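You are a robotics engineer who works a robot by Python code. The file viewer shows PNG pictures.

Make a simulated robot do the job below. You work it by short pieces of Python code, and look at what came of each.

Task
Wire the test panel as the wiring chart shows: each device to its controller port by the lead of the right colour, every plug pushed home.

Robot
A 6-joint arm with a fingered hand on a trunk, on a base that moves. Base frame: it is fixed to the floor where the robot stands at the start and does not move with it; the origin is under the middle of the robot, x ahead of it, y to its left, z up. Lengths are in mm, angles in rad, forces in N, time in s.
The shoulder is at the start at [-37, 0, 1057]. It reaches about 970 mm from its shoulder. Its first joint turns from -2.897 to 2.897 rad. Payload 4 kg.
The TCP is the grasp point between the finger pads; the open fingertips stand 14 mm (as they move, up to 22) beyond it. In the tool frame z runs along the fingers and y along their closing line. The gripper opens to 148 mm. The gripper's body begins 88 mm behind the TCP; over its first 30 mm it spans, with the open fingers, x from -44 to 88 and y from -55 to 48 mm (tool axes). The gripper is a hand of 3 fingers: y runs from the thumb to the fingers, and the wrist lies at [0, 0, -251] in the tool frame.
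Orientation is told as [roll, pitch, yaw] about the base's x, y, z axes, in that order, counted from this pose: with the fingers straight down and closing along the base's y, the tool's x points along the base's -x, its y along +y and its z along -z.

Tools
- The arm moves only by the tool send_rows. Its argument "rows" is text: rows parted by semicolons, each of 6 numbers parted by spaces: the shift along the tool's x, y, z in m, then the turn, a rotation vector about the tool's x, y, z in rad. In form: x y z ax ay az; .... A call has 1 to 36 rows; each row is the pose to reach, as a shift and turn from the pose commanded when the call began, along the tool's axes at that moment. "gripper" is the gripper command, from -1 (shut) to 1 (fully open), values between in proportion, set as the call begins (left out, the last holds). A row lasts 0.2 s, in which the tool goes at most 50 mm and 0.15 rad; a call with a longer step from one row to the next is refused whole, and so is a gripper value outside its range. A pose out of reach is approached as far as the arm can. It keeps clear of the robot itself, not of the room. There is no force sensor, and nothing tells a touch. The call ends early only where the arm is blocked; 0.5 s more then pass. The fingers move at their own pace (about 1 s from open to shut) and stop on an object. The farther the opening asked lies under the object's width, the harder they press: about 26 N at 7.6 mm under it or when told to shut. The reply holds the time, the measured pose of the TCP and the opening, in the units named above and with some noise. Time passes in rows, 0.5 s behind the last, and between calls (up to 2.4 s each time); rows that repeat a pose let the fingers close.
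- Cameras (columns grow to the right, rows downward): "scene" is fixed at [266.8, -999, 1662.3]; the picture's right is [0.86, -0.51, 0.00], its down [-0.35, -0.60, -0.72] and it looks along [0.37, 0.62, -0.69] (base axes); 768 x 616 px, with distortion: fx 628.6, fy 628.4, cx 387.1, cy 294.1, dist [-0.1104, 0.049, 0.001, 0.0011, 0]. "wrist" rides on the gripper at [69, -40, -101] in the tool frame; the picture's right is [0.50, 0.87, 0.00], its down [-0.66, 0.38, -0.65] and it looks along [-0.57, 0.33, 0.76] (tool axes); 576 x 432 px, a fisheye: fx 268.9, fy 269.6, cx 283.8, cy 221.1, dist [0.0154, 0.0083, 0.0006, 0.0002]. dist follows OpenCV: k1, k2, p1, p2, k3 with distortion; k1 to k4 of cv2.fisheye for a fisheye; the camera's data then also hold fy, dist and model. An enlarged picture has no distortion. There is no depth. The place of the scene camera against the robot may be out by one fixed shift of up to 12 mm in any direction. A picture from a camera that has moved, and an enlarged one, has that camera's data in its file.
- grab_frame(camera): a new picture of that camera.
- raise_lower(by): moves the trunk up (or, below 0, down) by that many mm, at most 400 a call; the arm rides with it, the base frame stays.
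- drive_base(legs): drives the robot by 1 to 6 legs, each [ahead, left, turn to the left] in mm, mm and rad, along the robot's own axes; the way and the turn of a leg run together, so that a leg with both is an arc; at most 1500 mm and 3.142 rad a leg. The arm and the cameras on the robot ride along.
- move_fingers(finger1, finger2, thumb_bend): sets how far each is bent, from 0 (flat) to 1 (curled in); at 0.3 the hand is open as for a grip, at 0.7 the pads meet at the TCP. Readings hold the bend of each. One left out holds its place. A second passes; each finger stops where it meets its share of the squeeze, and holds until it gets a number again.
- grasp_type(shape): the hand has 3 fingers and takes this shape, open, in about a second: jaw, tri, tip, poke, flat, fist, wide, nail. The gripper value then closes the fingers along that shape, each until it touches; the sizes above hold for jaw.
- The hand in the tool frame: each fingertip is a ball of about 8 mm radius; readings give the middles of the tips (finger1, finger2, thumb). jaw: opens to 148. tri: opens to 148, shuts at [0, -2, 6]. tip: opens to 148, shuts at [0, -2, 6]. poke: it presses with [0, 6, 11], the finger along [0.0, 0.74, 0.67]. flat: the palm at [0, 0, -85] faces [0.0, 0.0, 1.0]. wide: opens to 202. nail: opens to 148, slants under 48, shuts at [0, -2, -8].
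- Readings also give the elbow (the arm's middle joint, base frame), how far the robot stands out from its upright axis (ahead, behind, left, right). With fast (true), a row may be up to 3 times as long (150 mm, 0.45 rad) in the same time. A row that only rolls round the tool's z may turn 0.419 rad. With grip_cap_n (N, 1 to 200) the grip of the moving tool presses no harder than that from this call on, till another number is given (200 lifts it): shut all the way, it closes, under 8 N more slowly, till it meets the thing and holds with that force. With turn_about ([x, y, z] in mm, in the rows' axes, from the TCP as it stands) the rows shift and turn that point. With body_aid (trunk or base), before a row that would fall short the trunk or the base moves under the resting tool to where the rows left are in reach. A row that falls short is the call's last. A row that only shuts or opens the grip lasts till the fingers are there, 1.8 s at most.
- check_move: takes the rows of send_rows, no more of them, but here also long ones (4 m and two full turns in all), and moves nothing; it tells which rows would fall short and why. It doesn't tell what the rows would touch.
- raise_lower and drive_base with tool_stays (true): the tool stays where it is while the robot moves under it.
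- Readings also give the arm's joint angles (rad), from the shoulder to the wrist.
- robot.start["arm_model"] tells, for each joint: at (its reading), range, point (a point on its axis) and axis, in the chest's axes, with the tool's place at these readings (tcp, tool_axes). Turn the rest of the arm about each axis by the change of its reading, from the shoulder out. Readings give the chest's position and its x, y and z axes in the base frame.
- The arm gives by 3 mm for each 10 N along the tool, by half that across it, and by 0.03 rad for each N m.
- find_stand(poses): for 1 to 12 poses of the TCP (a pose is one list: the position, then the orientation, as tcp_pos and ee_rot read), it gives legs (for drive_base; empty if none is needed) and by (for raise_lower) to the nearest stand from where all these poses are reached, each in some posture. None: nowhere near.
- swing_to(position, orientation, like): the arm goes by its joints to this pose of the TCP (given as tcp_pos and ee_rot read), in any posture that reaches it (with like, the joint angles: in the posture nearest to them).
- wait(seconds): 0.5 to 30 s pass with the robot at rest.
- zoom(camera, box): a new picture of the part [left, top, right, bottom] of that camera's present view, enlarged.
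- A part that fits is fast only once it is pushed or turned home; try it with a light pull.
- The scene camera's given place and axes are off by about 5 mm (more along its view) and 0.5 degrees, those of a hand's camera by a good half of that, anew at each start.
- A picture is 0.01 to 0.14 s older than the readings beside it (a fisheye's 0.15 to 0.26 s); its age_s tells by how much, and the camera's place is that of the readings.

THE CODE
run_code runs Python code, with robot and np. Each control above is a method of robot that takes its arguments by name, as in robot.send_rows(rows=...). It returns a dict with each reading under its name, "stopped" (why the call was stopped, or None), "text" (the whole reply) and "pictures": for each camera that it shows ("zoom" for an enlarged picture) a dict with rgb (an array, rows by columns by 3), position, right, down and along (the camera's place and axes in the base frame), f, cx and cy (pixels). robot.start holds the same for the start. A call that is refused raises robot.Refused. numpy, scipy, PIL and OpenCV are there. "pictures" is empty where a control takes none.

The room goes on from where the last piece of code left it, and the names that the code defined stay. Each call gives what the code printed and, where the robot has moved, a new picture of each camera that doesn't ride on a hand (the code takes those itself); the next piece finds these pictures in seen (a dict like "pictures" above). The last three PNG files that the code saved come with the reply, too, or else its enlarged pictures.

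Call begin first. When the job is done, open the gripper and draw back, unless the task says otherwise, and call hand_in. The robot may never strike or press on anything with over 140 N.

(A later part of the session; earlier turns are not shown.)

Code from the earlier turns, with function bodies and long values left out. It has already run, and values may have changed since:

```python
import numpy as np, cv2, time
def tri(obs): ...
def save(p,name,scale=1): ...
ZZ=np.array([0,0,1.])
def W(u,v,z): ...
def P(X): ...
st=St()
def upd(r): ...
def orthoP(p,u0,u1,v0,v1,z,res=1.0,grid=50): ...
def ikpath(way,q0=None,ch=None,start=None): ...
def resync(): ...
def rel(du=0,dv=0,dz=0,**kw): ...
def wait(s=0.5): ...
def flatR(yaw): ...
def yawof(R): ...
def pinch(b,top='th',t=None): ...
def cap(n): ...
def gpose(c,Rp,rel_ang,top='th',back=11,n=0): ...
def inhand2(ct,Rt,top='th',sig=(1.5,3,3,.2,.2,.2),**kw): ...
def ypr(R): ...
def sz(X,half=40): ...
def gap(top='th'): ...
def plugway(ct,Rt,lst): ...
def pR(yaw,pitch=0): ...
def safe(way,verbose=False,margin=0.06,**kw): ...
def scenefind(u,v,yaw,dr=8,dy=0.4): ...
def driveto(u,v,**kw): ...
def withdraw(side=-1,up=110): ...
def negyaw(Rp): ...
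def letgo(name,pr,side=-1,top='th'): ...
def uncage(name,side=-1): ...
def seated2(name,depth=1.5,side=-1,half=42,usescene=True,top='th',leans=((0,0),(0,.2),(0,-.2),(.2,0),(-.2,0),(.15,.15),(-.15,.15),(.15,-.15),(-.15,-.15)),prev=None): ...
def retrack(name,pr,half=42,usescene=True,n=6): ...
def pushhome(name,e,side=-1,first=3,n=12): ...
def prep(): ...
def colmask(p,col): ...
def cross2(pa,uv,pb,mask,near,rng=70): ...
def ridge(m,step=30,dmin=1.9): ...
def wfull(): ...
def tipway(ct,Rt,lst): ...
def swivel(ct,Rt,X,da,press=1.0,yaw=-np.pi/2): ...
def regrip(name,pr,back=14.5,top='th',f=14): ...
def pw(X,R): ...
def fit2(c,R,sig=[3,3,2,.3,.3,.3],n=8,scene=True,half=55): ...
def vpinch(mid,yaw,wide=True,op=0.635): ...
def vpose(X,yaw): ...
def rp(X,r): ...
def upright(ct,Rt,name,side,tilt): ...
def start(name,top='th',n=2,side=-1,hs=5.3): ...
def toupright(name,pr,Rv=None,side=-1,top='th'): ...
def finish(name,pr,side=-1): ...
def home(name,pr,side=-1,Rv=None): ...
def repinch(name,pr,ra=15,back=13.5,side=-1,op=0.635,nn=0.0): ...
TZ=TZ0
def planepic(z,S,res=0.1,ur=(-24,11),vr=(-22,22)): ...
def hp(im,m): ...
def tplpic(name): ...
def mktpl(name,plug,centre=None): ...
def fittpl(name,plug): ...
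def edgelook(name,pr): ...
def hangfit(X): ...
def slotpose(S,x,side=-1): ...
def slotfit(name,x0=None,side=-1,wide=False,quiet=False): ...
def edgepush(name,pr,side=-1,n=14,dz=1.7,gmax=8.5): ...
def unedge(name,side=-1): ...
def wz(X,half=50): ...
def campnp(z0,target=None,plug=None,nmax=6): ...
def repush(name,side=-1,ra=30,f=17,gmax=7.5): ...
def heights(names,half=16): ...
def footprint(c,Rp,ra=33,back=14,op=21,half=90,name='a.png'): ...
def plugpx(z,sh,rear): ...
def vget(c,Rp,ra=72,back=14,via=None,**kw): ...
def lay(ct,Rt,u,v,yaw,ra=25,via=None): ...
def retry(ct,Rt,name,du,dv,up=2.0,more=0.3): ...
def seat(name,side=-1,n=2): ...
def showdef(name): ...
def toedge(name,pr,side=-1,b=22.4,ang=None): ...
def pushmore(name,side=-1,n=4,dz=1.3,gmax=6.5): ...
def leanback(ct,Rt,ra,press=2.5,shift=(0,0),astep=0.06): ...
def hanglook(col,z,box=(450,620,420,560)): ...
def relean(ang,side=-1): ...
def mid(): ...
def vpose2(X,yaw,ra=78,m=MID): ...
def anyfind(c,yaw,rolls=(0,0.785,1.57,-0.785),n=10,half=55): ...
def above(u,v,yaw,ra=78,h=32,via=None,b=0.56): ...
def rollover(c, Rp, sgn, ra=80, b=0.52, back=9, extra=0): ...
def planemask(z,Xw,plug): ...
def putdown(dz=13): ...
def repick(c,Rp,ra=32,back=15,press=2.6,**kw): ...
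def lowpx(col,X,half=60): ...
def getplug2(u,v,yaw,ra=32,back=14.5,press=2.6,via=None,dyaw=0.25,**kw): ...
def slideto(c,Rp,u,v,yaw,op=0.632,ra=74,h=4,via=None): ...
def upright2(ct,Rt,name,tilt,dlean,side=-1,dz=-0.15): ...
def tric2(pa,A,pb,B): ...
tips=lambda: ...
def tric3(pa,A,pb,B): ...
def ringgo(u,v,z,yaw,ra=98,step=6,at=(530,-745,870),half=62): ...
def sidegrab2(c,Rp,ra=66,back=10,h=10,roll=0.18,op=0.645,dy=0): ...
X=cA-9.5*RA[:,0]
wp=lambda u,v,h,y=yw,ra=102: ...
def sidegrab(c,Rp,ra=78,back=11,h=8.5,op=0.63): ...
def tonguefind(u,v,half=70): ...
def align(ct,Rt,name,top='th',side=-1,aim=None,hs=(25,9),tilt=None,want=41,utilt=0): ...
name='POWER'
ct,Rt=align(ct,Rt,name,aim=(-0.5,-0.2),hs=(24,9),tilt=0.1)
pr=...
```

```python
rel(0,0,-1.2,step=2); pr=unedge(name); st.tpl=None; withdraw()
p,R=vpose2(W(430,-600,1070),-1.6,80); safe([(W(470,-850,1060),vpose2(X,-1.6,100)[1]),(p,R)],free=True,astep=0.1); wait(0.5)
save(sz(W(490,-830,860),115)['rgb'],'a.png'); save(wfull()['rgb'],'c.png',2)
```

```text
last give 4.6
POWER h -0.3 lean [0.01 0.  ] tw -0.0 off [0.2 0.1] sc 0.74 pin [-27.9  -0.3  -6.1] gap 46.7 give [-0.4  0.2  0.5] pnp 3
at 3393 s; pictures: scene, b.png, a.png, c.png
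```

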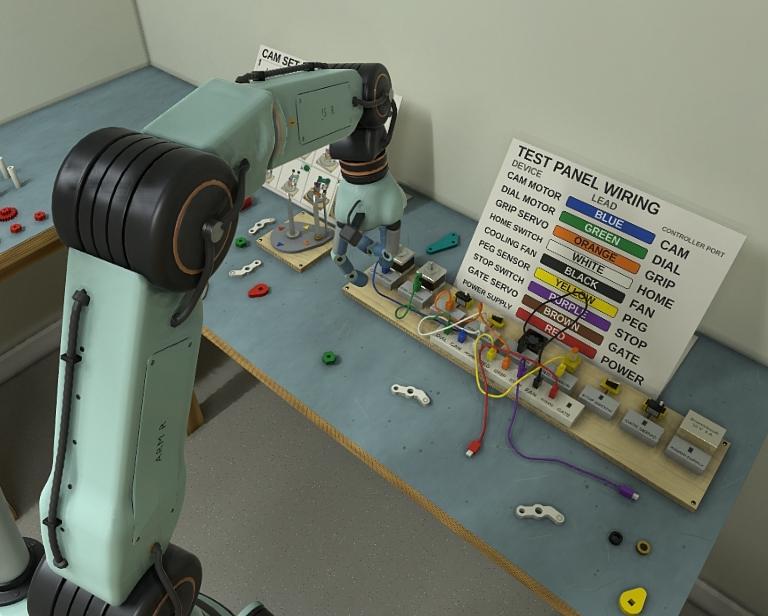

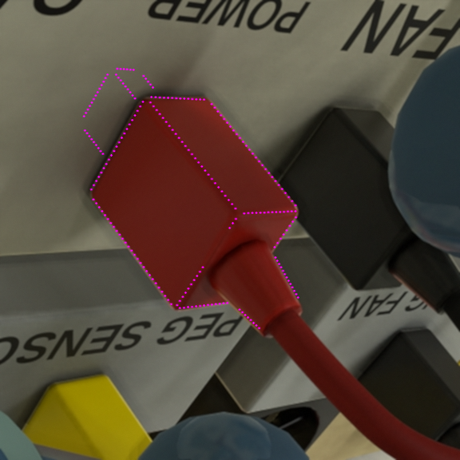

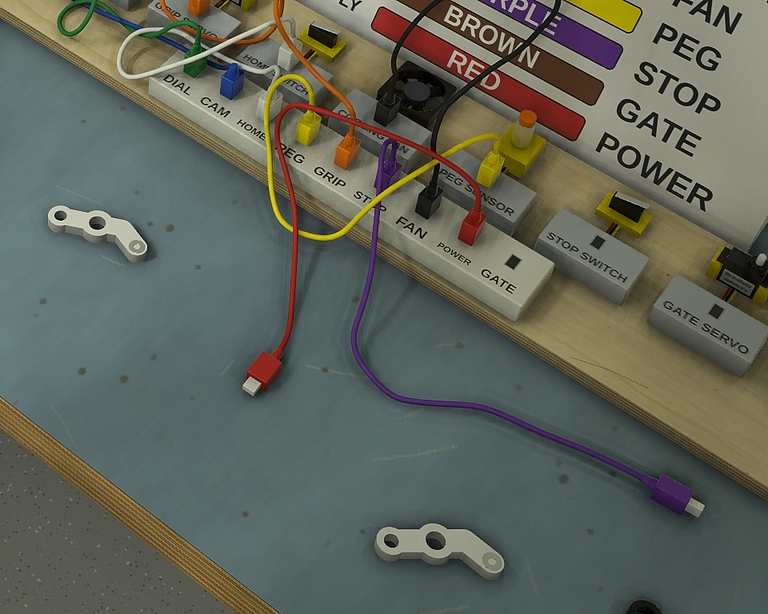

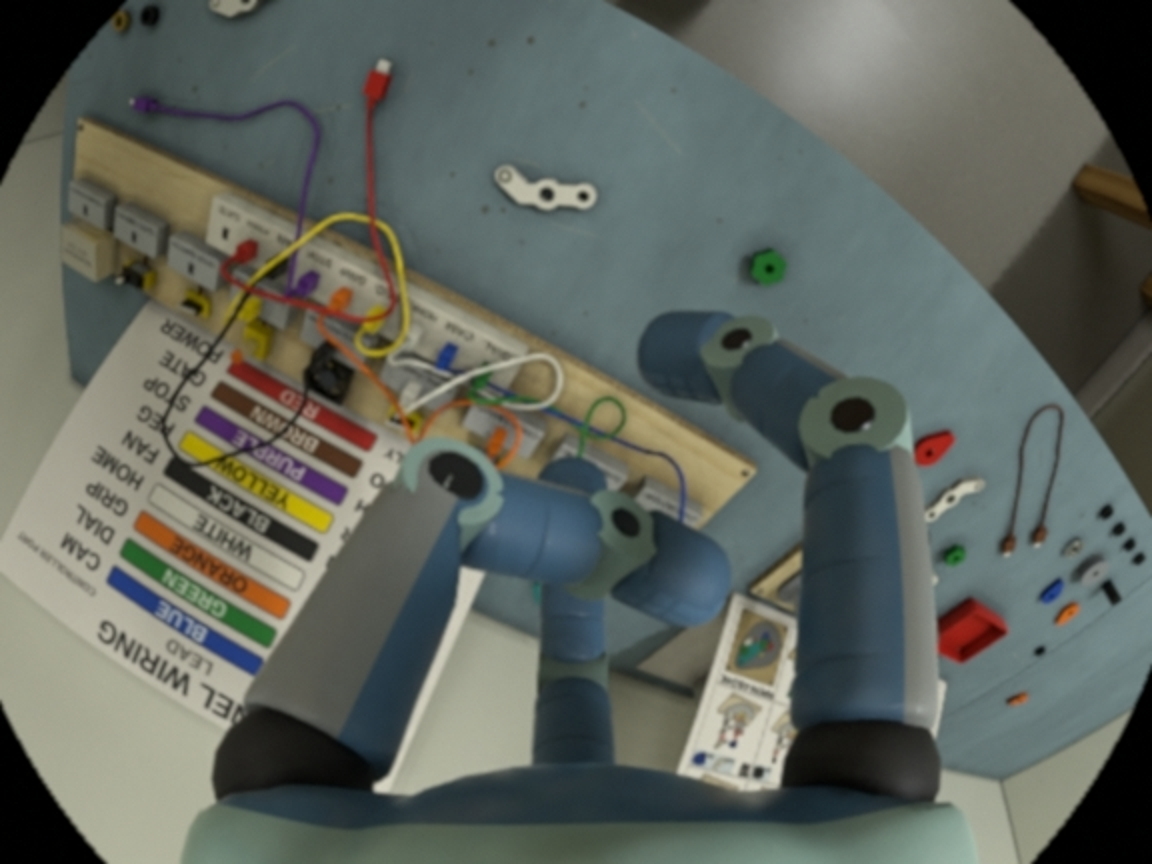

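```python
z=sz(W(430,-130,TZ),70); save(z['rgb'],'a.png')
im=orthoP(z,290,600,-300,40,TZ+3,0.35,20); save(im,'b.png')
```

```text
at 3393 s; pictures: a.png, b.png
```

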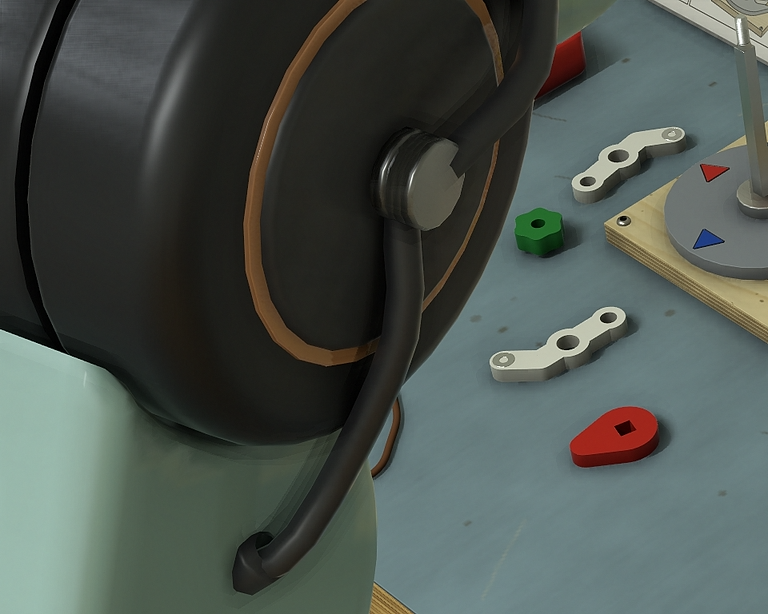

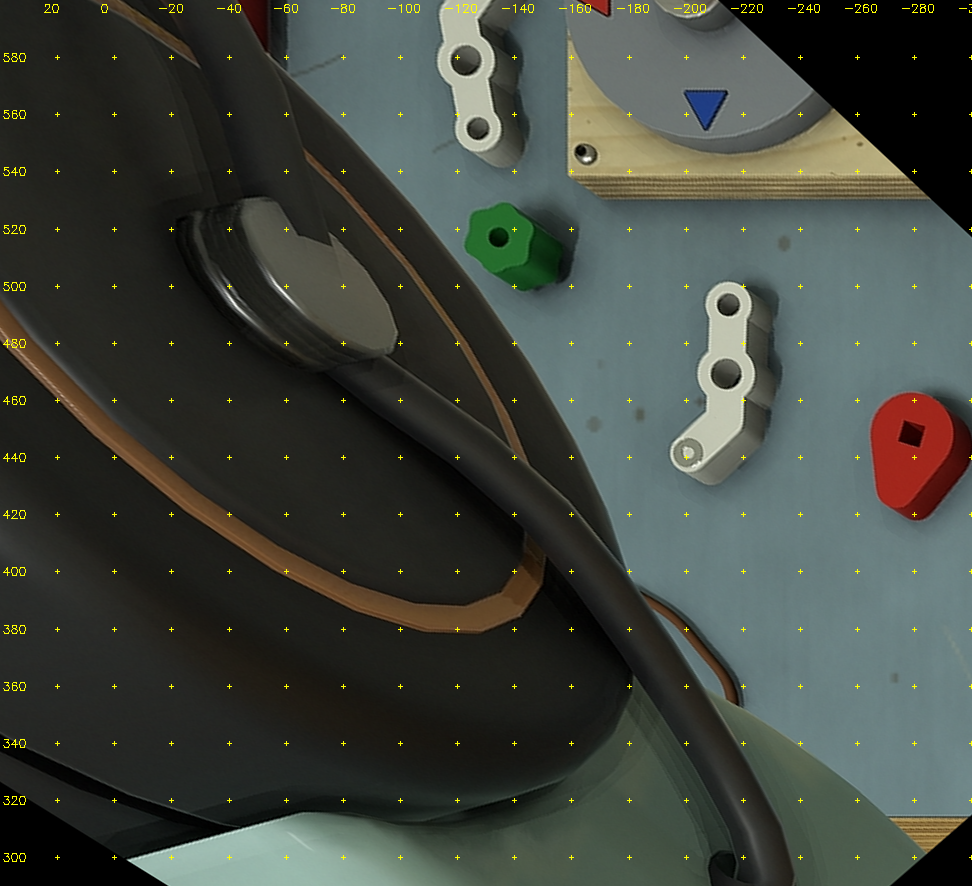

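```python
driveto(-15,-230)
w=wfull(); save(w['rgb'],'a.png',2)
im=orthoP(w,290,600,-300,40,TZ+3,0.35,20); save(im,'b.png')
```

```text
base [ -14.17 -230.62   -0.  ] tcp [ 441. -137. 1078.] [516.0, 307.0, 355.0, 260.0]
at 3398 s; pictures: scene, a.png, b.png
```

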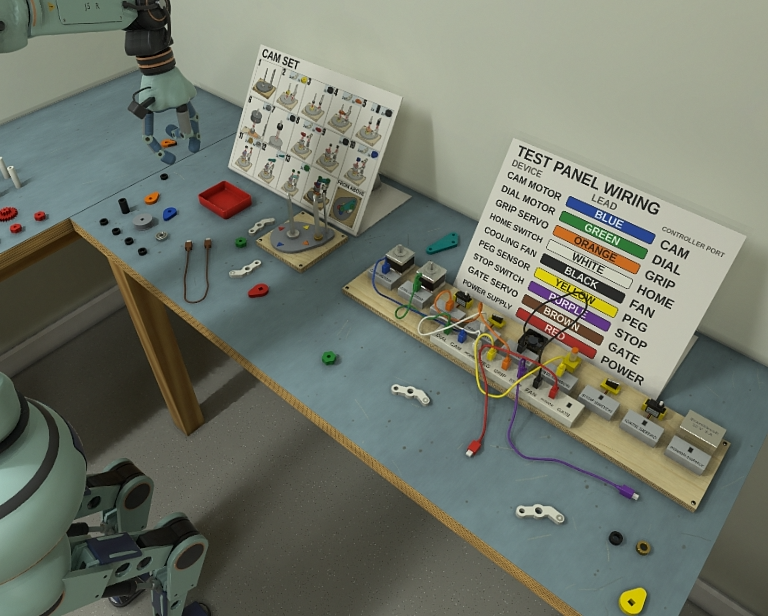

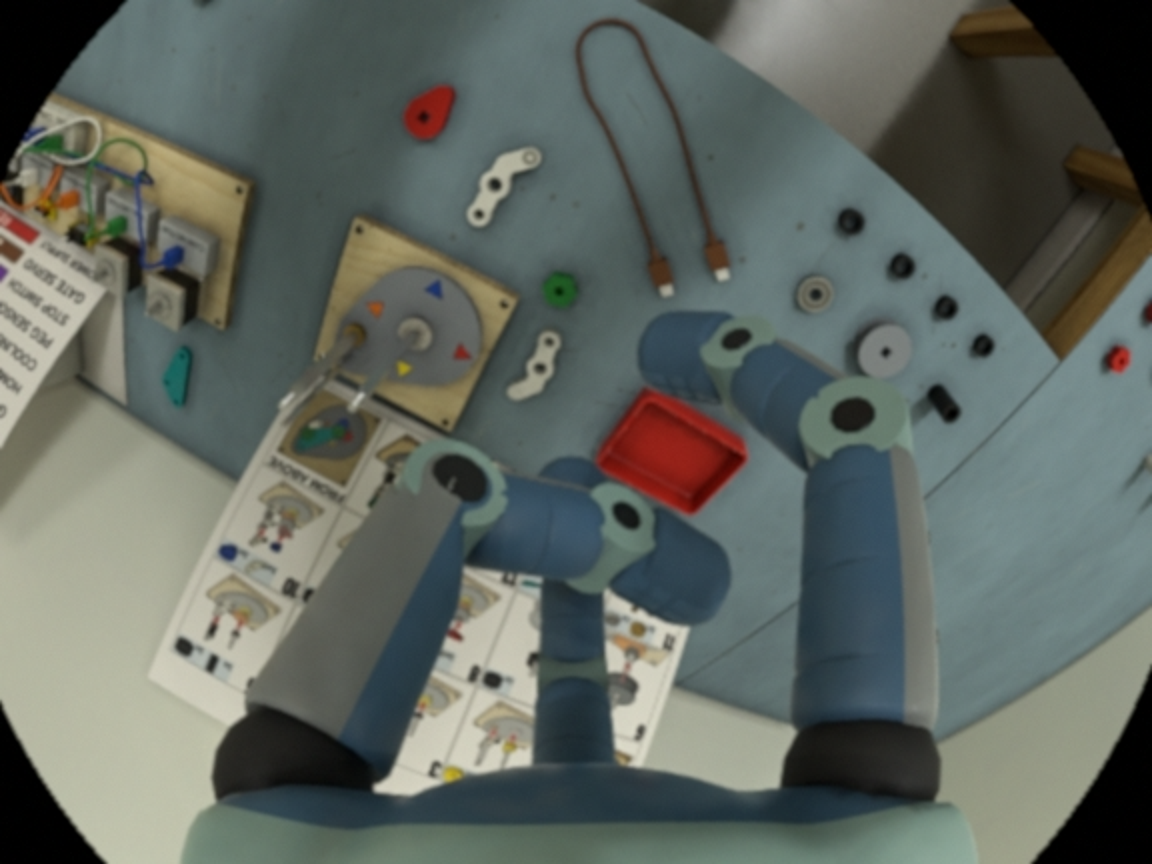

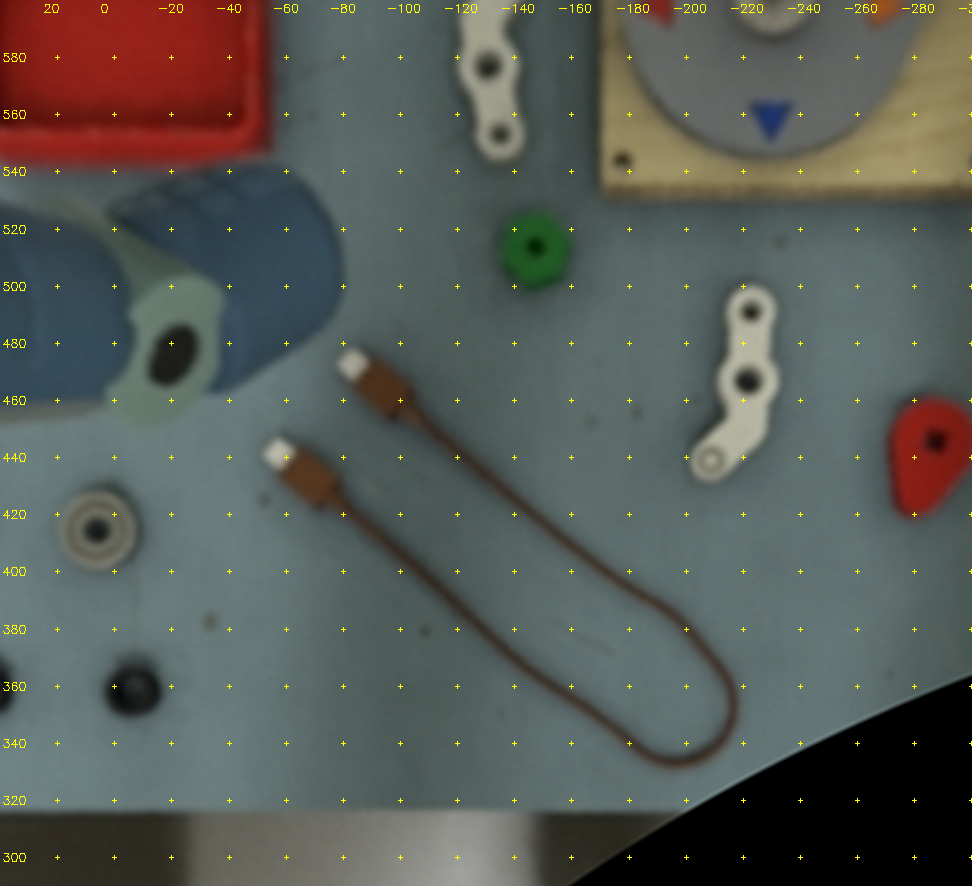

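```python
yb=0.95-2*np.pi; cb=W(439,-61,TZ+5)
p,R=gpose(cb,flatR(yb),35,'th',14,3)
via=[vpose2(W(420,-130,1050),y,88) for y in (-2.6,-3.6,-4.6)]+[vpose2(W(430,-90,1000),yb,65)]
ct0=np.array([0,0.,17]); Rt0=R.T@flatR(yb)
lift=plugway(ct0,Rt0,[(W(420,-90,930),pR(yb,-0.05)),(W(395,-120,1050),pR(yb,-0.1)),(W(420,-90,1150),pR(yb,-0.05)),(W(440,-70,1240),pR(yb,0.0)),(W(400,-100,1250),pR(-4.6,0.45)),(W(370,-130,1250),pR(-3.6,0.65)),(W(370,-170,1250),pR(-2.6,0.6)),(W(390,-200,1250),pR(-1.8,0.3)),(W(400,-210,1240),pR(-1.3,-0.05))])
q=ikpath(via+[(p+ZZ*60,R),(p,R)]+lift,start=st.cmd); print(q.round(2)[::3]); print(q.min(0).round(2),q.max(0).round(2))
footprint(cb,flatR(yb),35,14,18.5,100,'a.png');
```

```text
[[-0.29  0.19  0.    1.53 -0.19  1.32 -1.03  0.  ]
 [-0.26  0.16  0.    1.6  -0.11  1.27 -0.58  0.  ]
 [-0.24  0.13  0.    1.67 -0.05  1.21 -0.09  0.  ]
 [-0.23  0.13  0.    1.67 -0.03  1.21  0.5   0.  ]
 [-0.23  0.13  0.    1.67 -0.01  1.19  1.09  0.  ]
 [-0.23  0.12  0.    1.67 -0.01  1.17  1.69  0.  ]
 [-0.17  0.09  0.    1.84  0.25  0.9   1.91  0.  ]
 [-0.09  0.1   0.    2.13  0.98  0.53  1.46  0.  ]
 [ 0.03  0.52  0.    2.29  2.07  0.88  0.17  0.  ]
 [ 0.18  0.13  0.    2.39  1.72  0.92  0.53  0.  ]
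 [ 0.21 -0.17  0.    2.27  1.39  0.96  1.04  0.  ]
 [ 0.06 -0.23  0.    1.85  0.99  0.99  1.71  0.  ]
 [ 0.06 -0.06  0.    1.49  0.7   1.44  1.62  0.  ]
 [-0.02  0.09  0.    1.18  0.47  1.79  1.38  0.  ]
 [-0.09  0.17  0.    1.04  0.31  1.97  0.97  0.  ]
 [-0.17  0.21  0.    0.96  0.12  2.08  0.51  0.  ]
 [-0.22  0.25  0.    0.91 -0.05  2.15 -0.    0.  ]
 [-0.3   0.25  0.    0.93 -0.27  2.16 -0.5   0.  ]
 [-0.41  0.24  0.    1.04 -0.56  2.09 -0.94  0.  ]
 [-0.55  0.13  0.    1.34 -0.85  1.9  -1.15  0.  ]]
[-0.63 -0.24  0.    0.91 -1.04  0.53 -1.19  0.  ] [0.28 0.52 0.   2.39 2.07 2.16 2.01 0.  ]
at 3398 s; pictures: a.png
```

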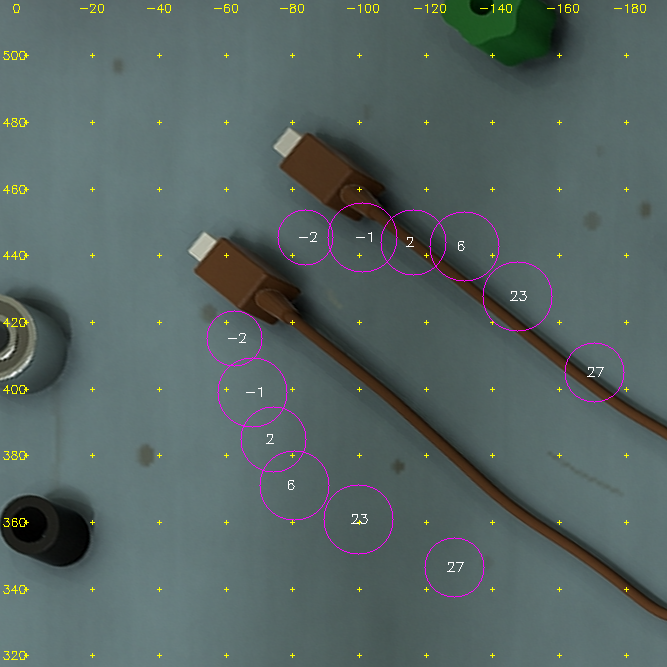

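```python
print(st.r['text'][-900:])
c,Rp=scenefind(439,-61,0.95)
_negyaw=negyaw
negyaw=lambda Rp: (lambda y: y-2*np.pi if y>0.3 else y)(yawof(Rp))
cA,RA=slideto(c,Rp,417,-47,yb,via=[vpose2(W(420,-130,1050),y,88) for y in (-2.6,-3.6,-4.6)])
```

```text
t: 3398.1
tcp_pos: [461.8, 7.9, 1077.8]
ee_rot: [-0.17, 0.003, 0.284]
width: 37.4
shape: fingers
bend: [0.6, 0.6, 1.0]
fingertips: [[23.1, 13.2, 5.4], [-23.6, 13.3, 6.6], [0.6, 27.9, -38.2]]
joint angles: [-0.302, 0.194, 0.0, 1.517, -0.22, 1.326, -1.176]
elbow: [173.5, -150.4, 1393.7]
trunk travel left (down, up): [-208.0, 109.0]
robot x, y, heading: [58.6, -223.5, 0.317]
stands out: [516.0, 307.0, 356.0, 260.0]
chest position: [-2.4, -243.1, 1062.6]
chest axes: [[0.9351, 0.3077, -0.1757], [-0.3126, 0.9499, 0.0], [0.1669, 0.0549, 0.9844]]
scene plug [438.  -59.9 825.9] [ 0.881 -0.013 -0.008] {'n': 145, 'good': 0.99}
plug [439.1 -60.3 825.9] [ 0.883 -0.003  0.003] {'n': 164, 'good': 0.97} low 1.6 e [ 0.5  1.4 -0.7]
ez [-0.  -0.6 -0.1] at table 2.4 6 31.4; 8 27.1; 25.6
sh [ 0.14 -5.52  9.55] ang 74.3 ax_x -0.01 n_x -0.002 {'n': 103, 'good': 0.9} tips in plug frame [[-11.4, -12.2, 2.7], [-11.8, 13.5, 1.4]]
25.643127734346294
plug [415.2 -47.6 826.1] [ 0.984 -0.004 -0.005] {'n': 165, 'good': 0.99} low 3.7 e [-0.1 -0.4  0.3]
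at 3428 s; pictures: scene, b.png
```

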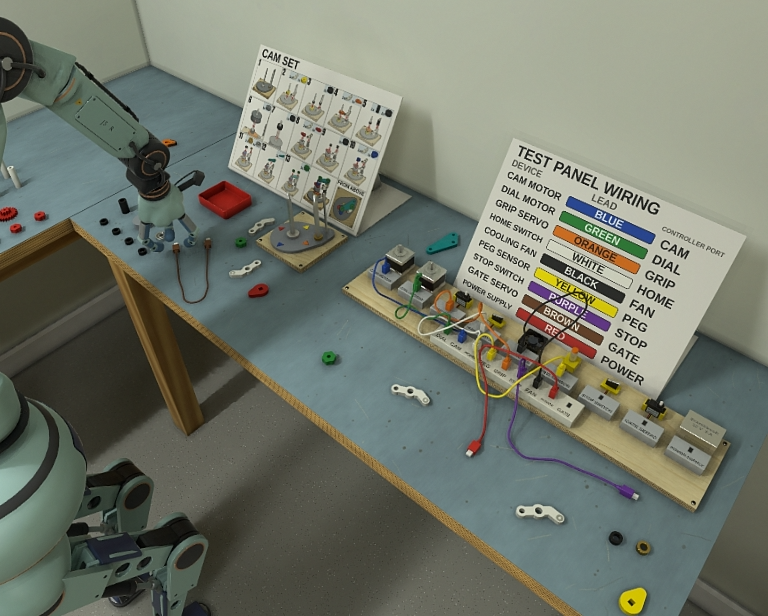

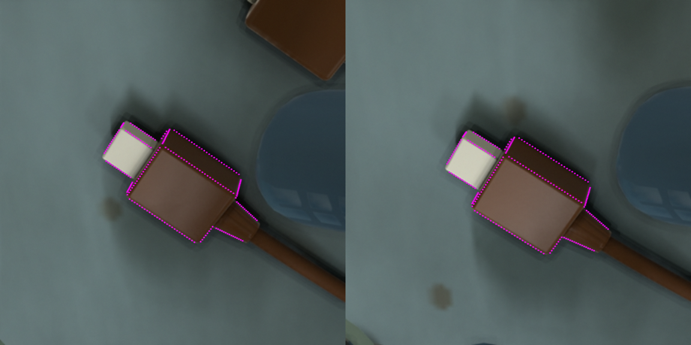

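```python
yb=0.984-2*np.pi
ct,Rt=getplug2(415.2,-47.6,yb,ra=32,back=14.0,press=3.0,op=0.63)
```

```text
plug [416.  -47.7 826.3] [ 0.976 -0.018 -0.019] {'n': 153, 'good': 0.95} low 0.5 e [0.7 0.6 0. ]
ez [ 1.3  0.4 -0.2] at table 2.8 6 29.8; 8 25.2; 26.8
sh [-1.22  0.63 17.85] ang 33.8 ax_x -0.018 n_x -0.016 {'n': 106, 'good': 0.96} tips in plug frame [[-13.3, -13.8, 3.1], [-13.3, 13.0, 2.6]]
[[12.8, 5.1, 5.2], [-14.0, 6.2, 5.3], [0.4, 28.2, -40.2]]
at 3446 s; pictures: scene, a.png
```

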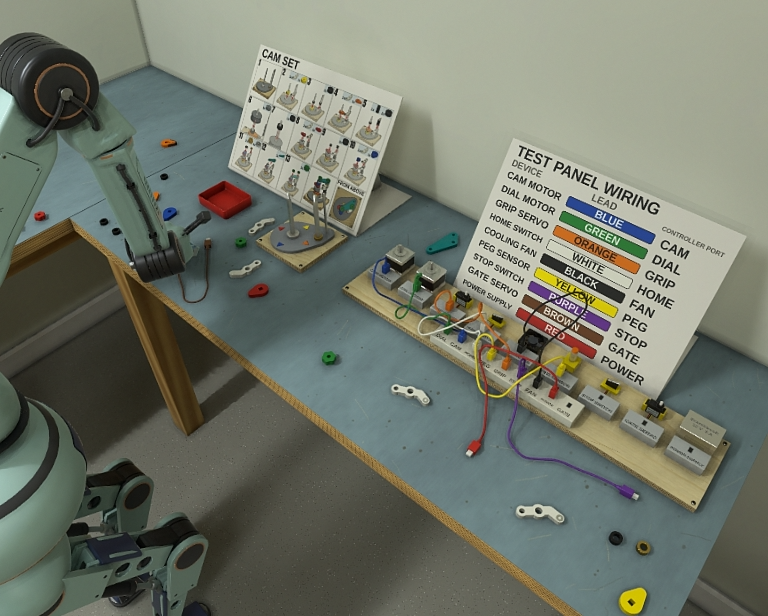

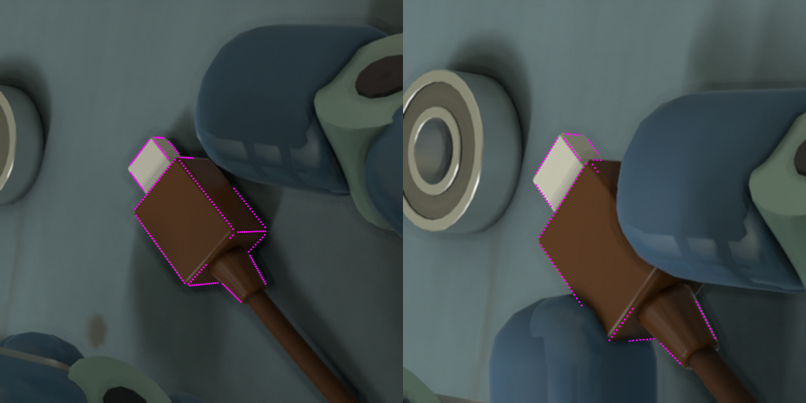

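```python
cap(11); pinch(0.75)
way=plugway(ct,Rt,[(W(408,-62,920),pR(yb,-0.05)),(W(398,-90,1020),pR(yb,-0.1)),(W(415,-85,1110),pR(yb,-0.1))])
safe(way,step=14,astep=0.05); wait(0.5); print(gap()); ims=[sz(W(420,-120,900),80)['rgb']]
safe(plugway(ct,Rt,[(W(450,-62,1175),pR(yb,-0.1)),(W(450,-62,1235),pR(yb,-0.05))]),step=10); wait(1); print(gap()); ims.append(sz(W(420,-120,900),80)['rgb']); save(np.hstack(ims),'a.png',0.8)
```

```text
26.303421830628807
26.303421830628807
at 3458 s; pictures: scene, a.png
```

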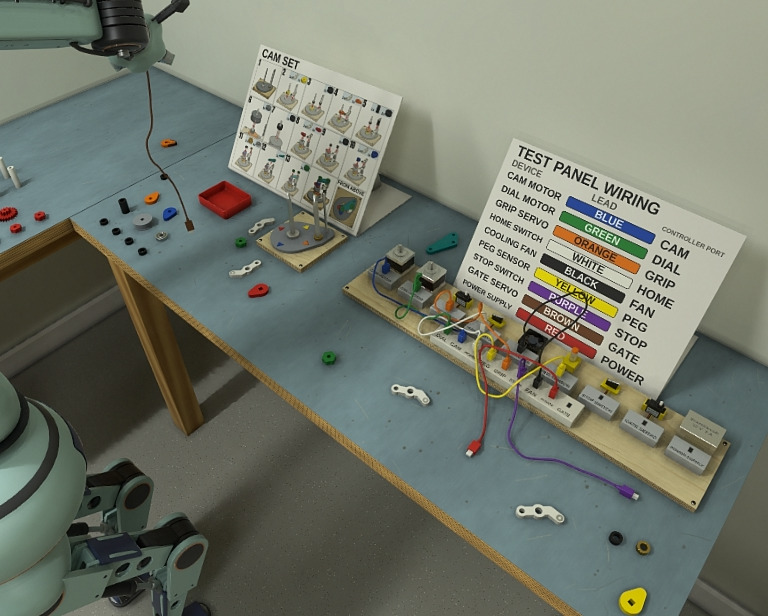

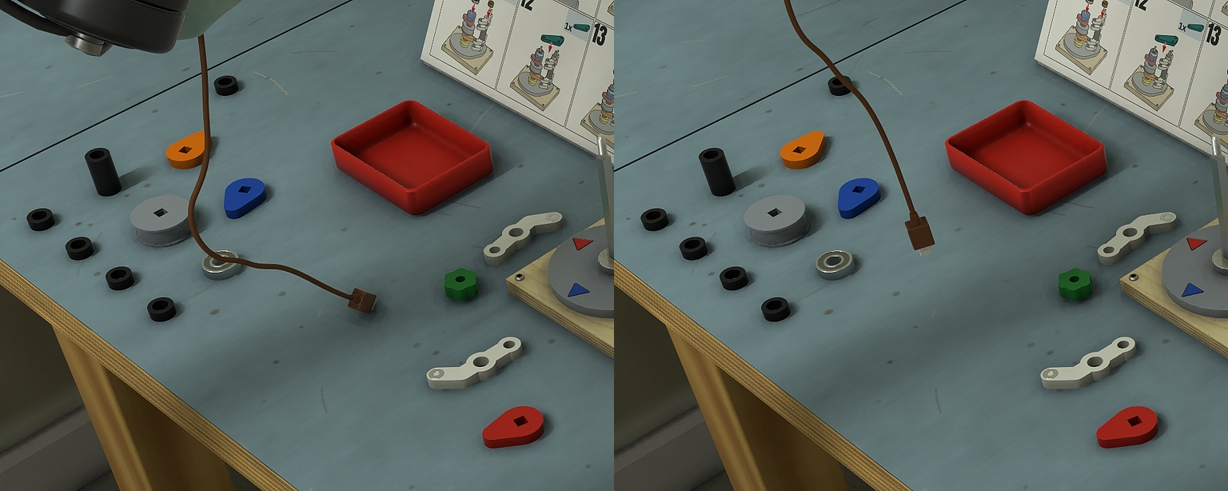

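```python
def trial(du,zz,pk):
    L=[(W(420-du,-90,zz),pR(yb,0.1)),(W(390-du,-110,zz),pR(-4.6,pk*0.75)),(W(370-du,-140,zz),pR(-3.6,pk)),(W(370-du,-180,zz),pR(-2.6,pk)),(W(390-du,-210,zz),pR(-1.8,pk*0.5)),(W(400-du,-220,zz),pR(-1.3,-0.05))]
    q=ikpath(plugway(ct,Rt,L),start=st.cmd); print(du,zz,pk,q.min(0).round(2),q.max(0).round(2))
for du,zz,pk in [(0,1225,0.6),(0,1225,0.8),(90,1225,0.6),(90,1225,0.8),(0,1125,0.6),(90,1125,0.5),(0,1125,0.75)]: trial(du,zz,pk)
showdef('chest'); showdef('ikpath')
```

```text
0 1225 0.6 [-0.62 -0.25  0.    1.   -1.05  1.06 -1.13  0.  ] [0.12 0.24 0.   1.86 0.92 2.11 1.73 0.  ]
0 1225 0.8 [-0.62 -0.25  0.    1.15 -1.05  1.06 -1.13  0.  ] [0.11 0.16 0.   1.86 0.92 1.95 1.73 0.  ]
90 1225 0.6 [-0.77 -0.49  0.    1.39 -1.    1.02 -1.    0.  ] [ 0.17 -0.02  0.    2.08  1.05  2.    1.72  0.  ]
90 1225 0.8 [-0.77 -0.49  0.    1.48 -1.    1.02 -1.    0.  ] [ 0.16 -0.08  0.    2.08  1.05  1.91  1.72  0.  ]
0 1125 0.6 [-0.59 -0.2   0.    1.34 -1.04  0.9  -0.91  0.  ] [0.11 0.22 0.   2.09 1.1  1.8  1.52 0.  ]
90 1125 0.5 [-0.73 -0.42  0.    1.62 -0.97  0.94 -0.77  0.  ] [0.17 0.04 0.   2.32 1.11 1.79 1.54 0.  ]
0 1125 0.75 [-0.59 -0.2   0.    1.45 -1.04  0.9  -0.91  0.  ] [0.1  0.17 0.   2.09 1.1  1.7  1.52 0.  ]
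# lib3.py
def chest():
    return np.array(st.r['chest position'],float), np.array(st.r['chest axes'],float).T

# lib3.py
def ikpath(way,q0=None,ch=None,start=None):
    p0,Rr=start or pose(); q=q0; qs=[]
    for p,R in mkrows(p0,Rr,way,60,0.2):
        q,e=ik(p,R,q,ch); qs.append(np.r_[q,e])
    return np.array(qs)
at 3458 s; pictures: none, as the robot has not moved
```

```python
r=upd(robot.raise_lower(by=100,tool_stays=True)); wait(0.5); resync(); print(r['stopped'],st.r['trunk travel left (down, up)'],P(st.cmd[0]),gap(),st.r['joint angles'])
zz=1230; pk=0.6
L=[(W(420,-90,zz),pR(yb,0.05)),(W(390,-110,zz),pR(-4.6,pk*0.7)),(W(370,-140,zz),pR(-3.6,pk)),(W(370,-180,zz),pR(-2.6,pk)),(W(390,-210,zz),pR(-1.8,pk*0.45)),(W(400,-230,zz+5),pR(-1.3,-0.08))]
safe(plugway(ct,Rt,L),step=12,astep=0.045,verbose=True); wait(1); print(gap()); ct,Rt=inhand2(ct,Rt); save(st.im,'a.png')
```

```text
None [-308.0, 9.0] [ 442.098  -74.054 1245.   ] 26.303421830628807 [0.07, -0.086, 0.0, 2.168, 1.332, 0.873, 1.234]
[[ 0.13 -0.16  0.    2.19  1.16  0.91  1.35  0.  ]
 [ 0.12 -0.05  0.    1.96  0.83  1.16  1.35  0.  ]
 [ 0.05  0.05  0.    1.75  0.57  1.39  1.29  0.  ]
 [ 0.02  0.12  0.    1.64  0.46  1.52  1.06  0.  ]
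 [-0.04  0.17  0.    1.55  0.33  1.63  0.82  0.  ]
 [-0.1   0.19  0.    1.5   0.2   1.69  0.58  0.  ]
 [-0.15  0.22  0.    1.45  0.07  1.75  0.23  0.  ]
 [-0.2   0.22  0.    1.46 -0.06  1.76 -0.12  0.  ]
 [-0.26  0.23  0.    1.47 -0.22  1.76 -0.4   0.  ]
 [-0.34  0.25  0.    1.49 -0.4   1.77 -0.63  0.  ]
 [-0.42  0.24  0.    1.58 -0.58  1.72 -0.84  0.  ]
 [-0.51  0.19  0.    1.74 -0.8   1.64 -0.88  0.  ]
 [-0.59  0.14  0.    1.93 -1.02  1.56 -0.9   0.  ]] [-0.59  0.14  0.    1.93 -1.02  1.56 -0.9   0.  ]
26.303421830628807
sh [-0.91 -3.9  16.03] ang 50.6 ax_x -0.006 n_x -0.033 {'n': 121, 'good': 0.94} tips in plug frame [[-13.9, -13.7, 2.2], [-14.2, 12.6, 3.1]]
at 3485 s; pictures: scene, a.png
```

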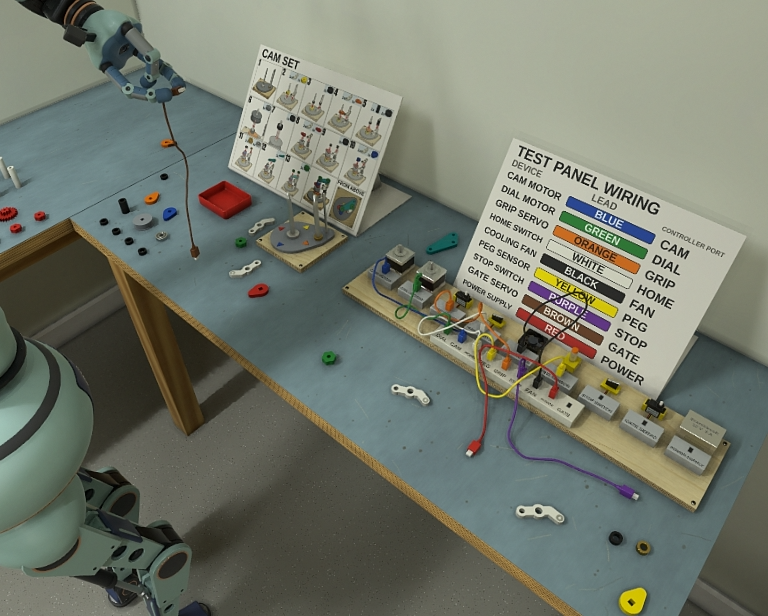

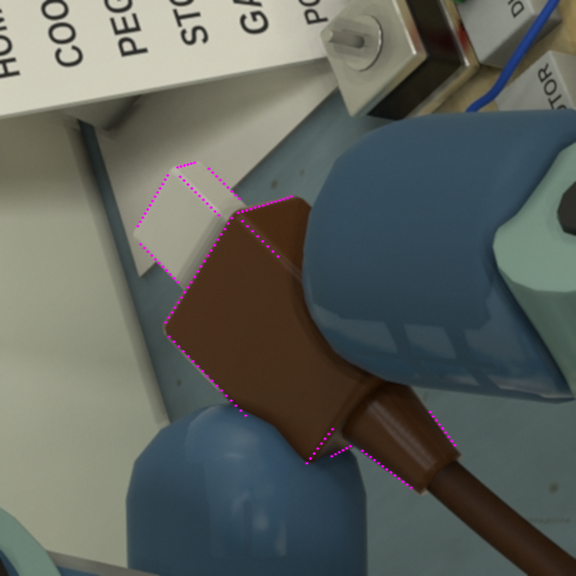

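```python
r=upd(robot.raise_lower(by=-100,tool_stays=True)); wait(0.5); resync(); print(r['stopped'],st.r['trunk travel left (down, up)'],P(st.cmd[0]),gap())
driveto(10,-690); print(gap()); wait(1.5)
c0=st.cmd[0]+st.cmd[1]@ct; print(P(c0), ypr(st.cmd[1]@Rt))
safe(plugway(ct,Rt,[(W(420,-930,1225),pR(-1.3,0.1))]),step=10); wait(2); print(gap())
w=wfull(); save(w['rgb'],'b.png',2); z=sz(W(400,-865,880),55); save(z['rgb'],'a.png')
```

```text
None [-208.0, 109.0] [ 396.237 -216.349 1244.1  ] 26.303421830628807
base [  13.91 -694.1     0.01] tcp [ 421. -674. 1243.] [452.0, 307.0, 356.0, 260.0]
26.303421830628807
[ 425.833 -689.128 1238.518] [-1.31  -0.374 -0.014]
26.303421830628807
at 3506 s; pictures: scene, b.png, a.png
```

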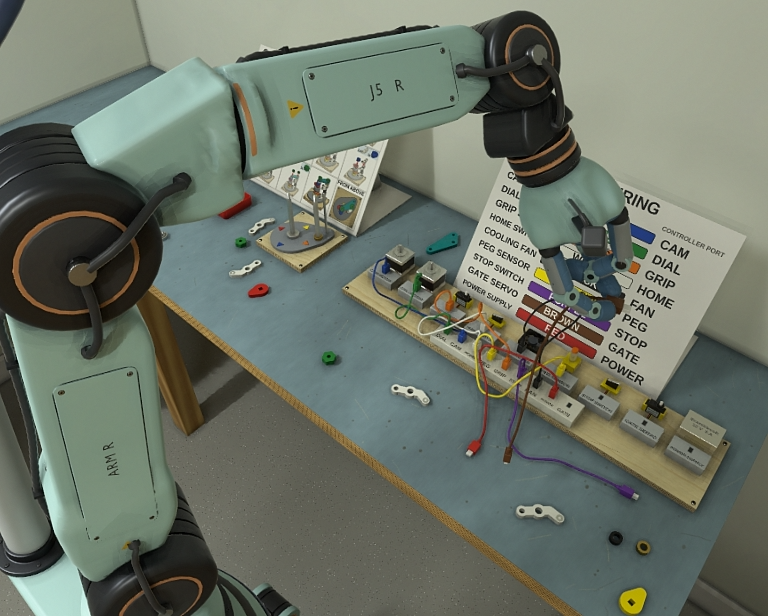

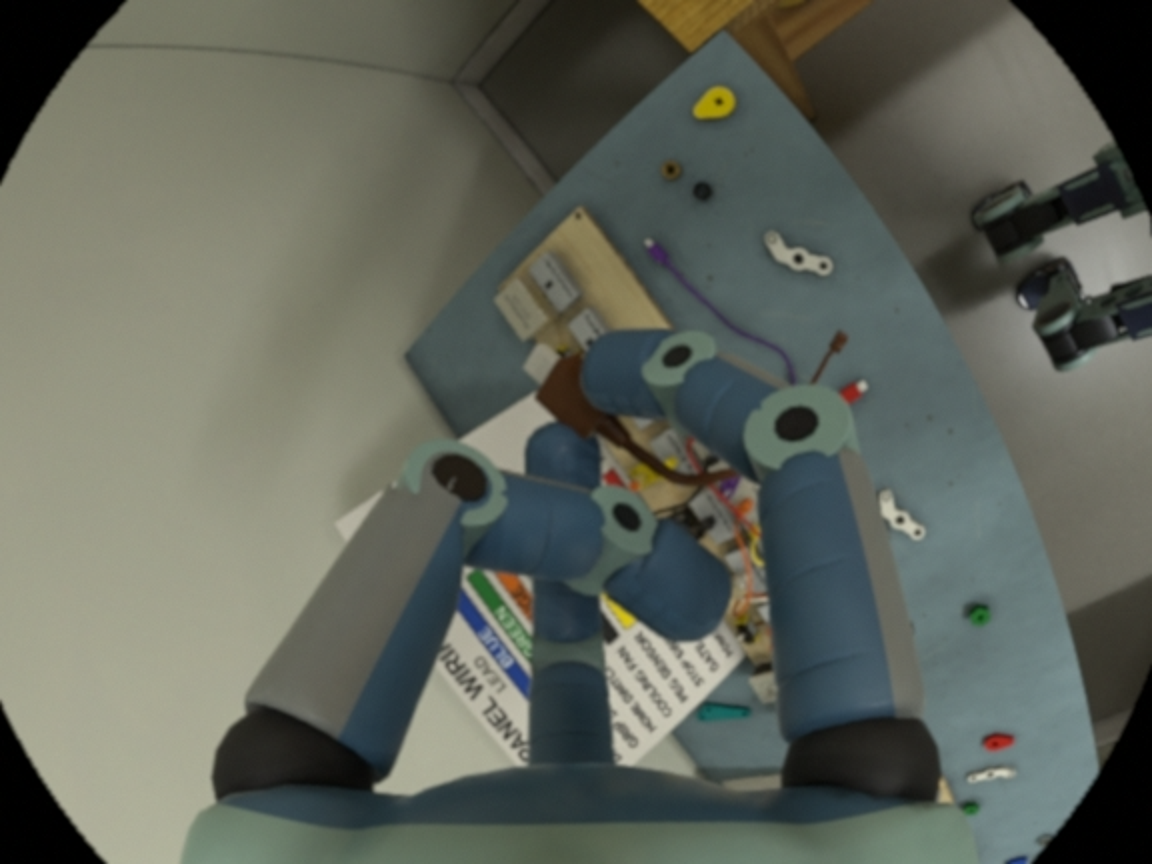

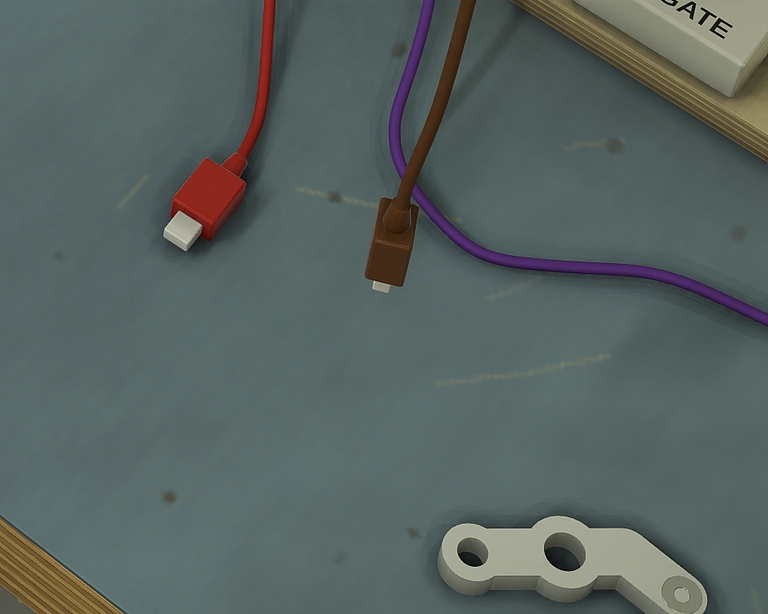

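```python
Xh,res=tri([(z,np.array([392,250.])),(w,np.array([839,343.])/2)]); print(P(Xh),res)
c2,R2=hangfit(Xh-ZZ*16); save(st.im,'a.png')
```

```text
[ 400.996 -859.725  903.056] [4.22 4.22]
hang [ 403. -863.  896.] axis [ 0.21  0.07 -0.97] normal yaw 1.98 0.95
at 3506 s; pictures: a.png
```

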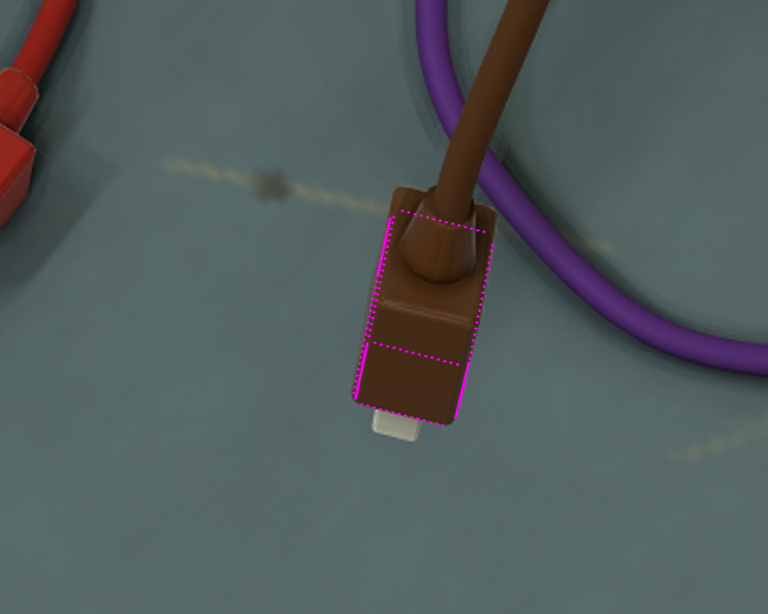

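```python
safe(plugway(ct,Rt,[(W(445,-1012,1205),pR(-1.68,0.1))]),step=7,astep=0.03,verbose=True); wait(4); print(gap())
w=wfull(); save(w['rgb'],'b.png',2); z=sz(W(452,-945,865),45); save(z['rgb'],'a.png')
```

```text
[[ 0.35  0.03  0.    1.43 -0.49  1.27 -1.88  0.  ]
 [ 0.4   0.18  0.    1.26 -0.5   1.37 -1.77  0.  ]] [ 0.4   0.18  0.    1.26 -0.5   1.37 -1.77  0.  ]
26.303421830628807
at 3513 s; pictures: scene, b.png, a.png
```

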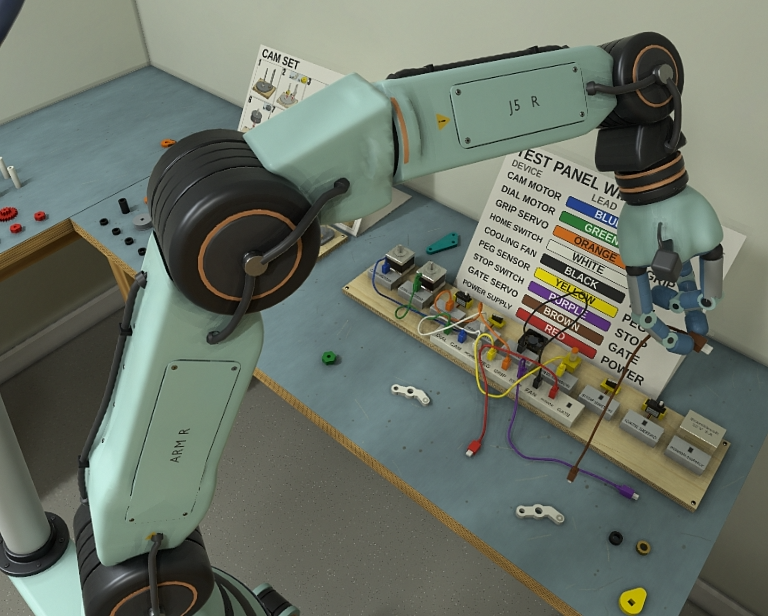

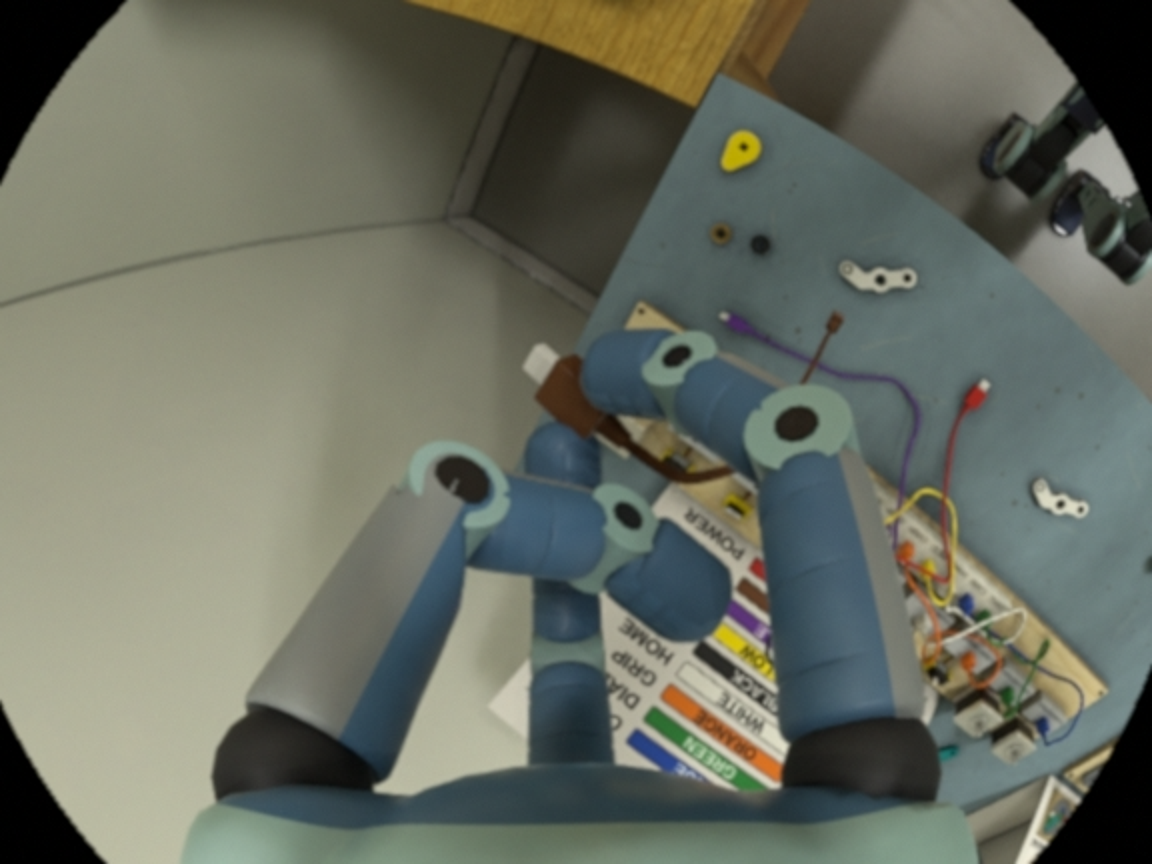

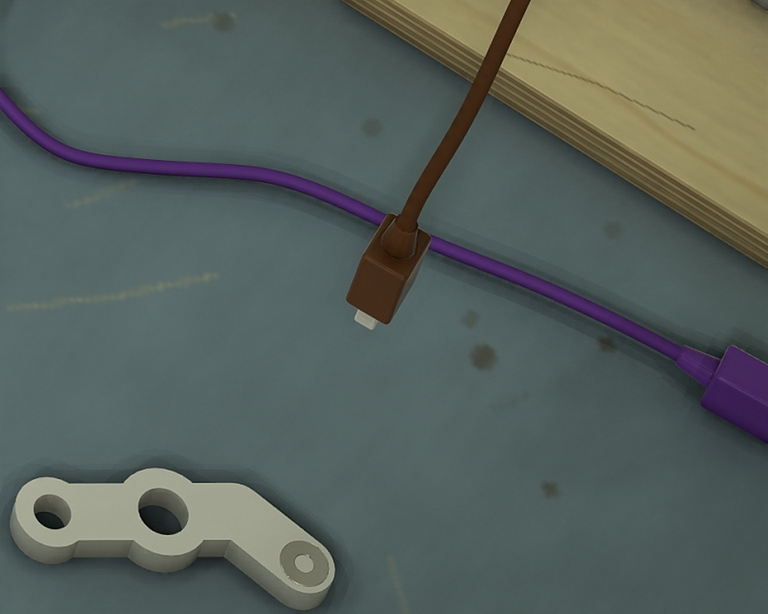

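```python
Xh,res=tri([(z,np.array([387,278.])),(w,np.array([835,322.])/2)]); print(P(Xh),res)
c2,R2=hangfit(Xh-ZZ*16); u0,v0,z0=P(Xh); tipz=z0-17
rel(456-u0,-950-v0,0,step=4); wait(1); rel(0,0,TZ+1-tipz,step=6); wait(0.5)
ims=[sz(W(455,-940,840),45)['rgb']]
for d in [(0,15,-8),(1,25,-16),(5,27,-24)]:
    rel(*d,step=5); wait(0.5); ims.append(sz(W(455,-940,840),45)['rgb'])
save(np.vstack([np.hstack(ims[:2]),np.hstack(ims[2:])]),'a.png',0.7); print(P(st.cmd[0]+st.cmd[1]@ct),gap())
```

```text
[ 443.322 -945.498  888.572] [0.69 0.69]
hang [ 444. -946.  881.] axis [-0.06 -0.02 -1.  ] normal yaw 1.63 0.95
[ 463.678 -949.502 1107.228] 26.303421830628807
at 3525 s; pictures: scene, a.png
```

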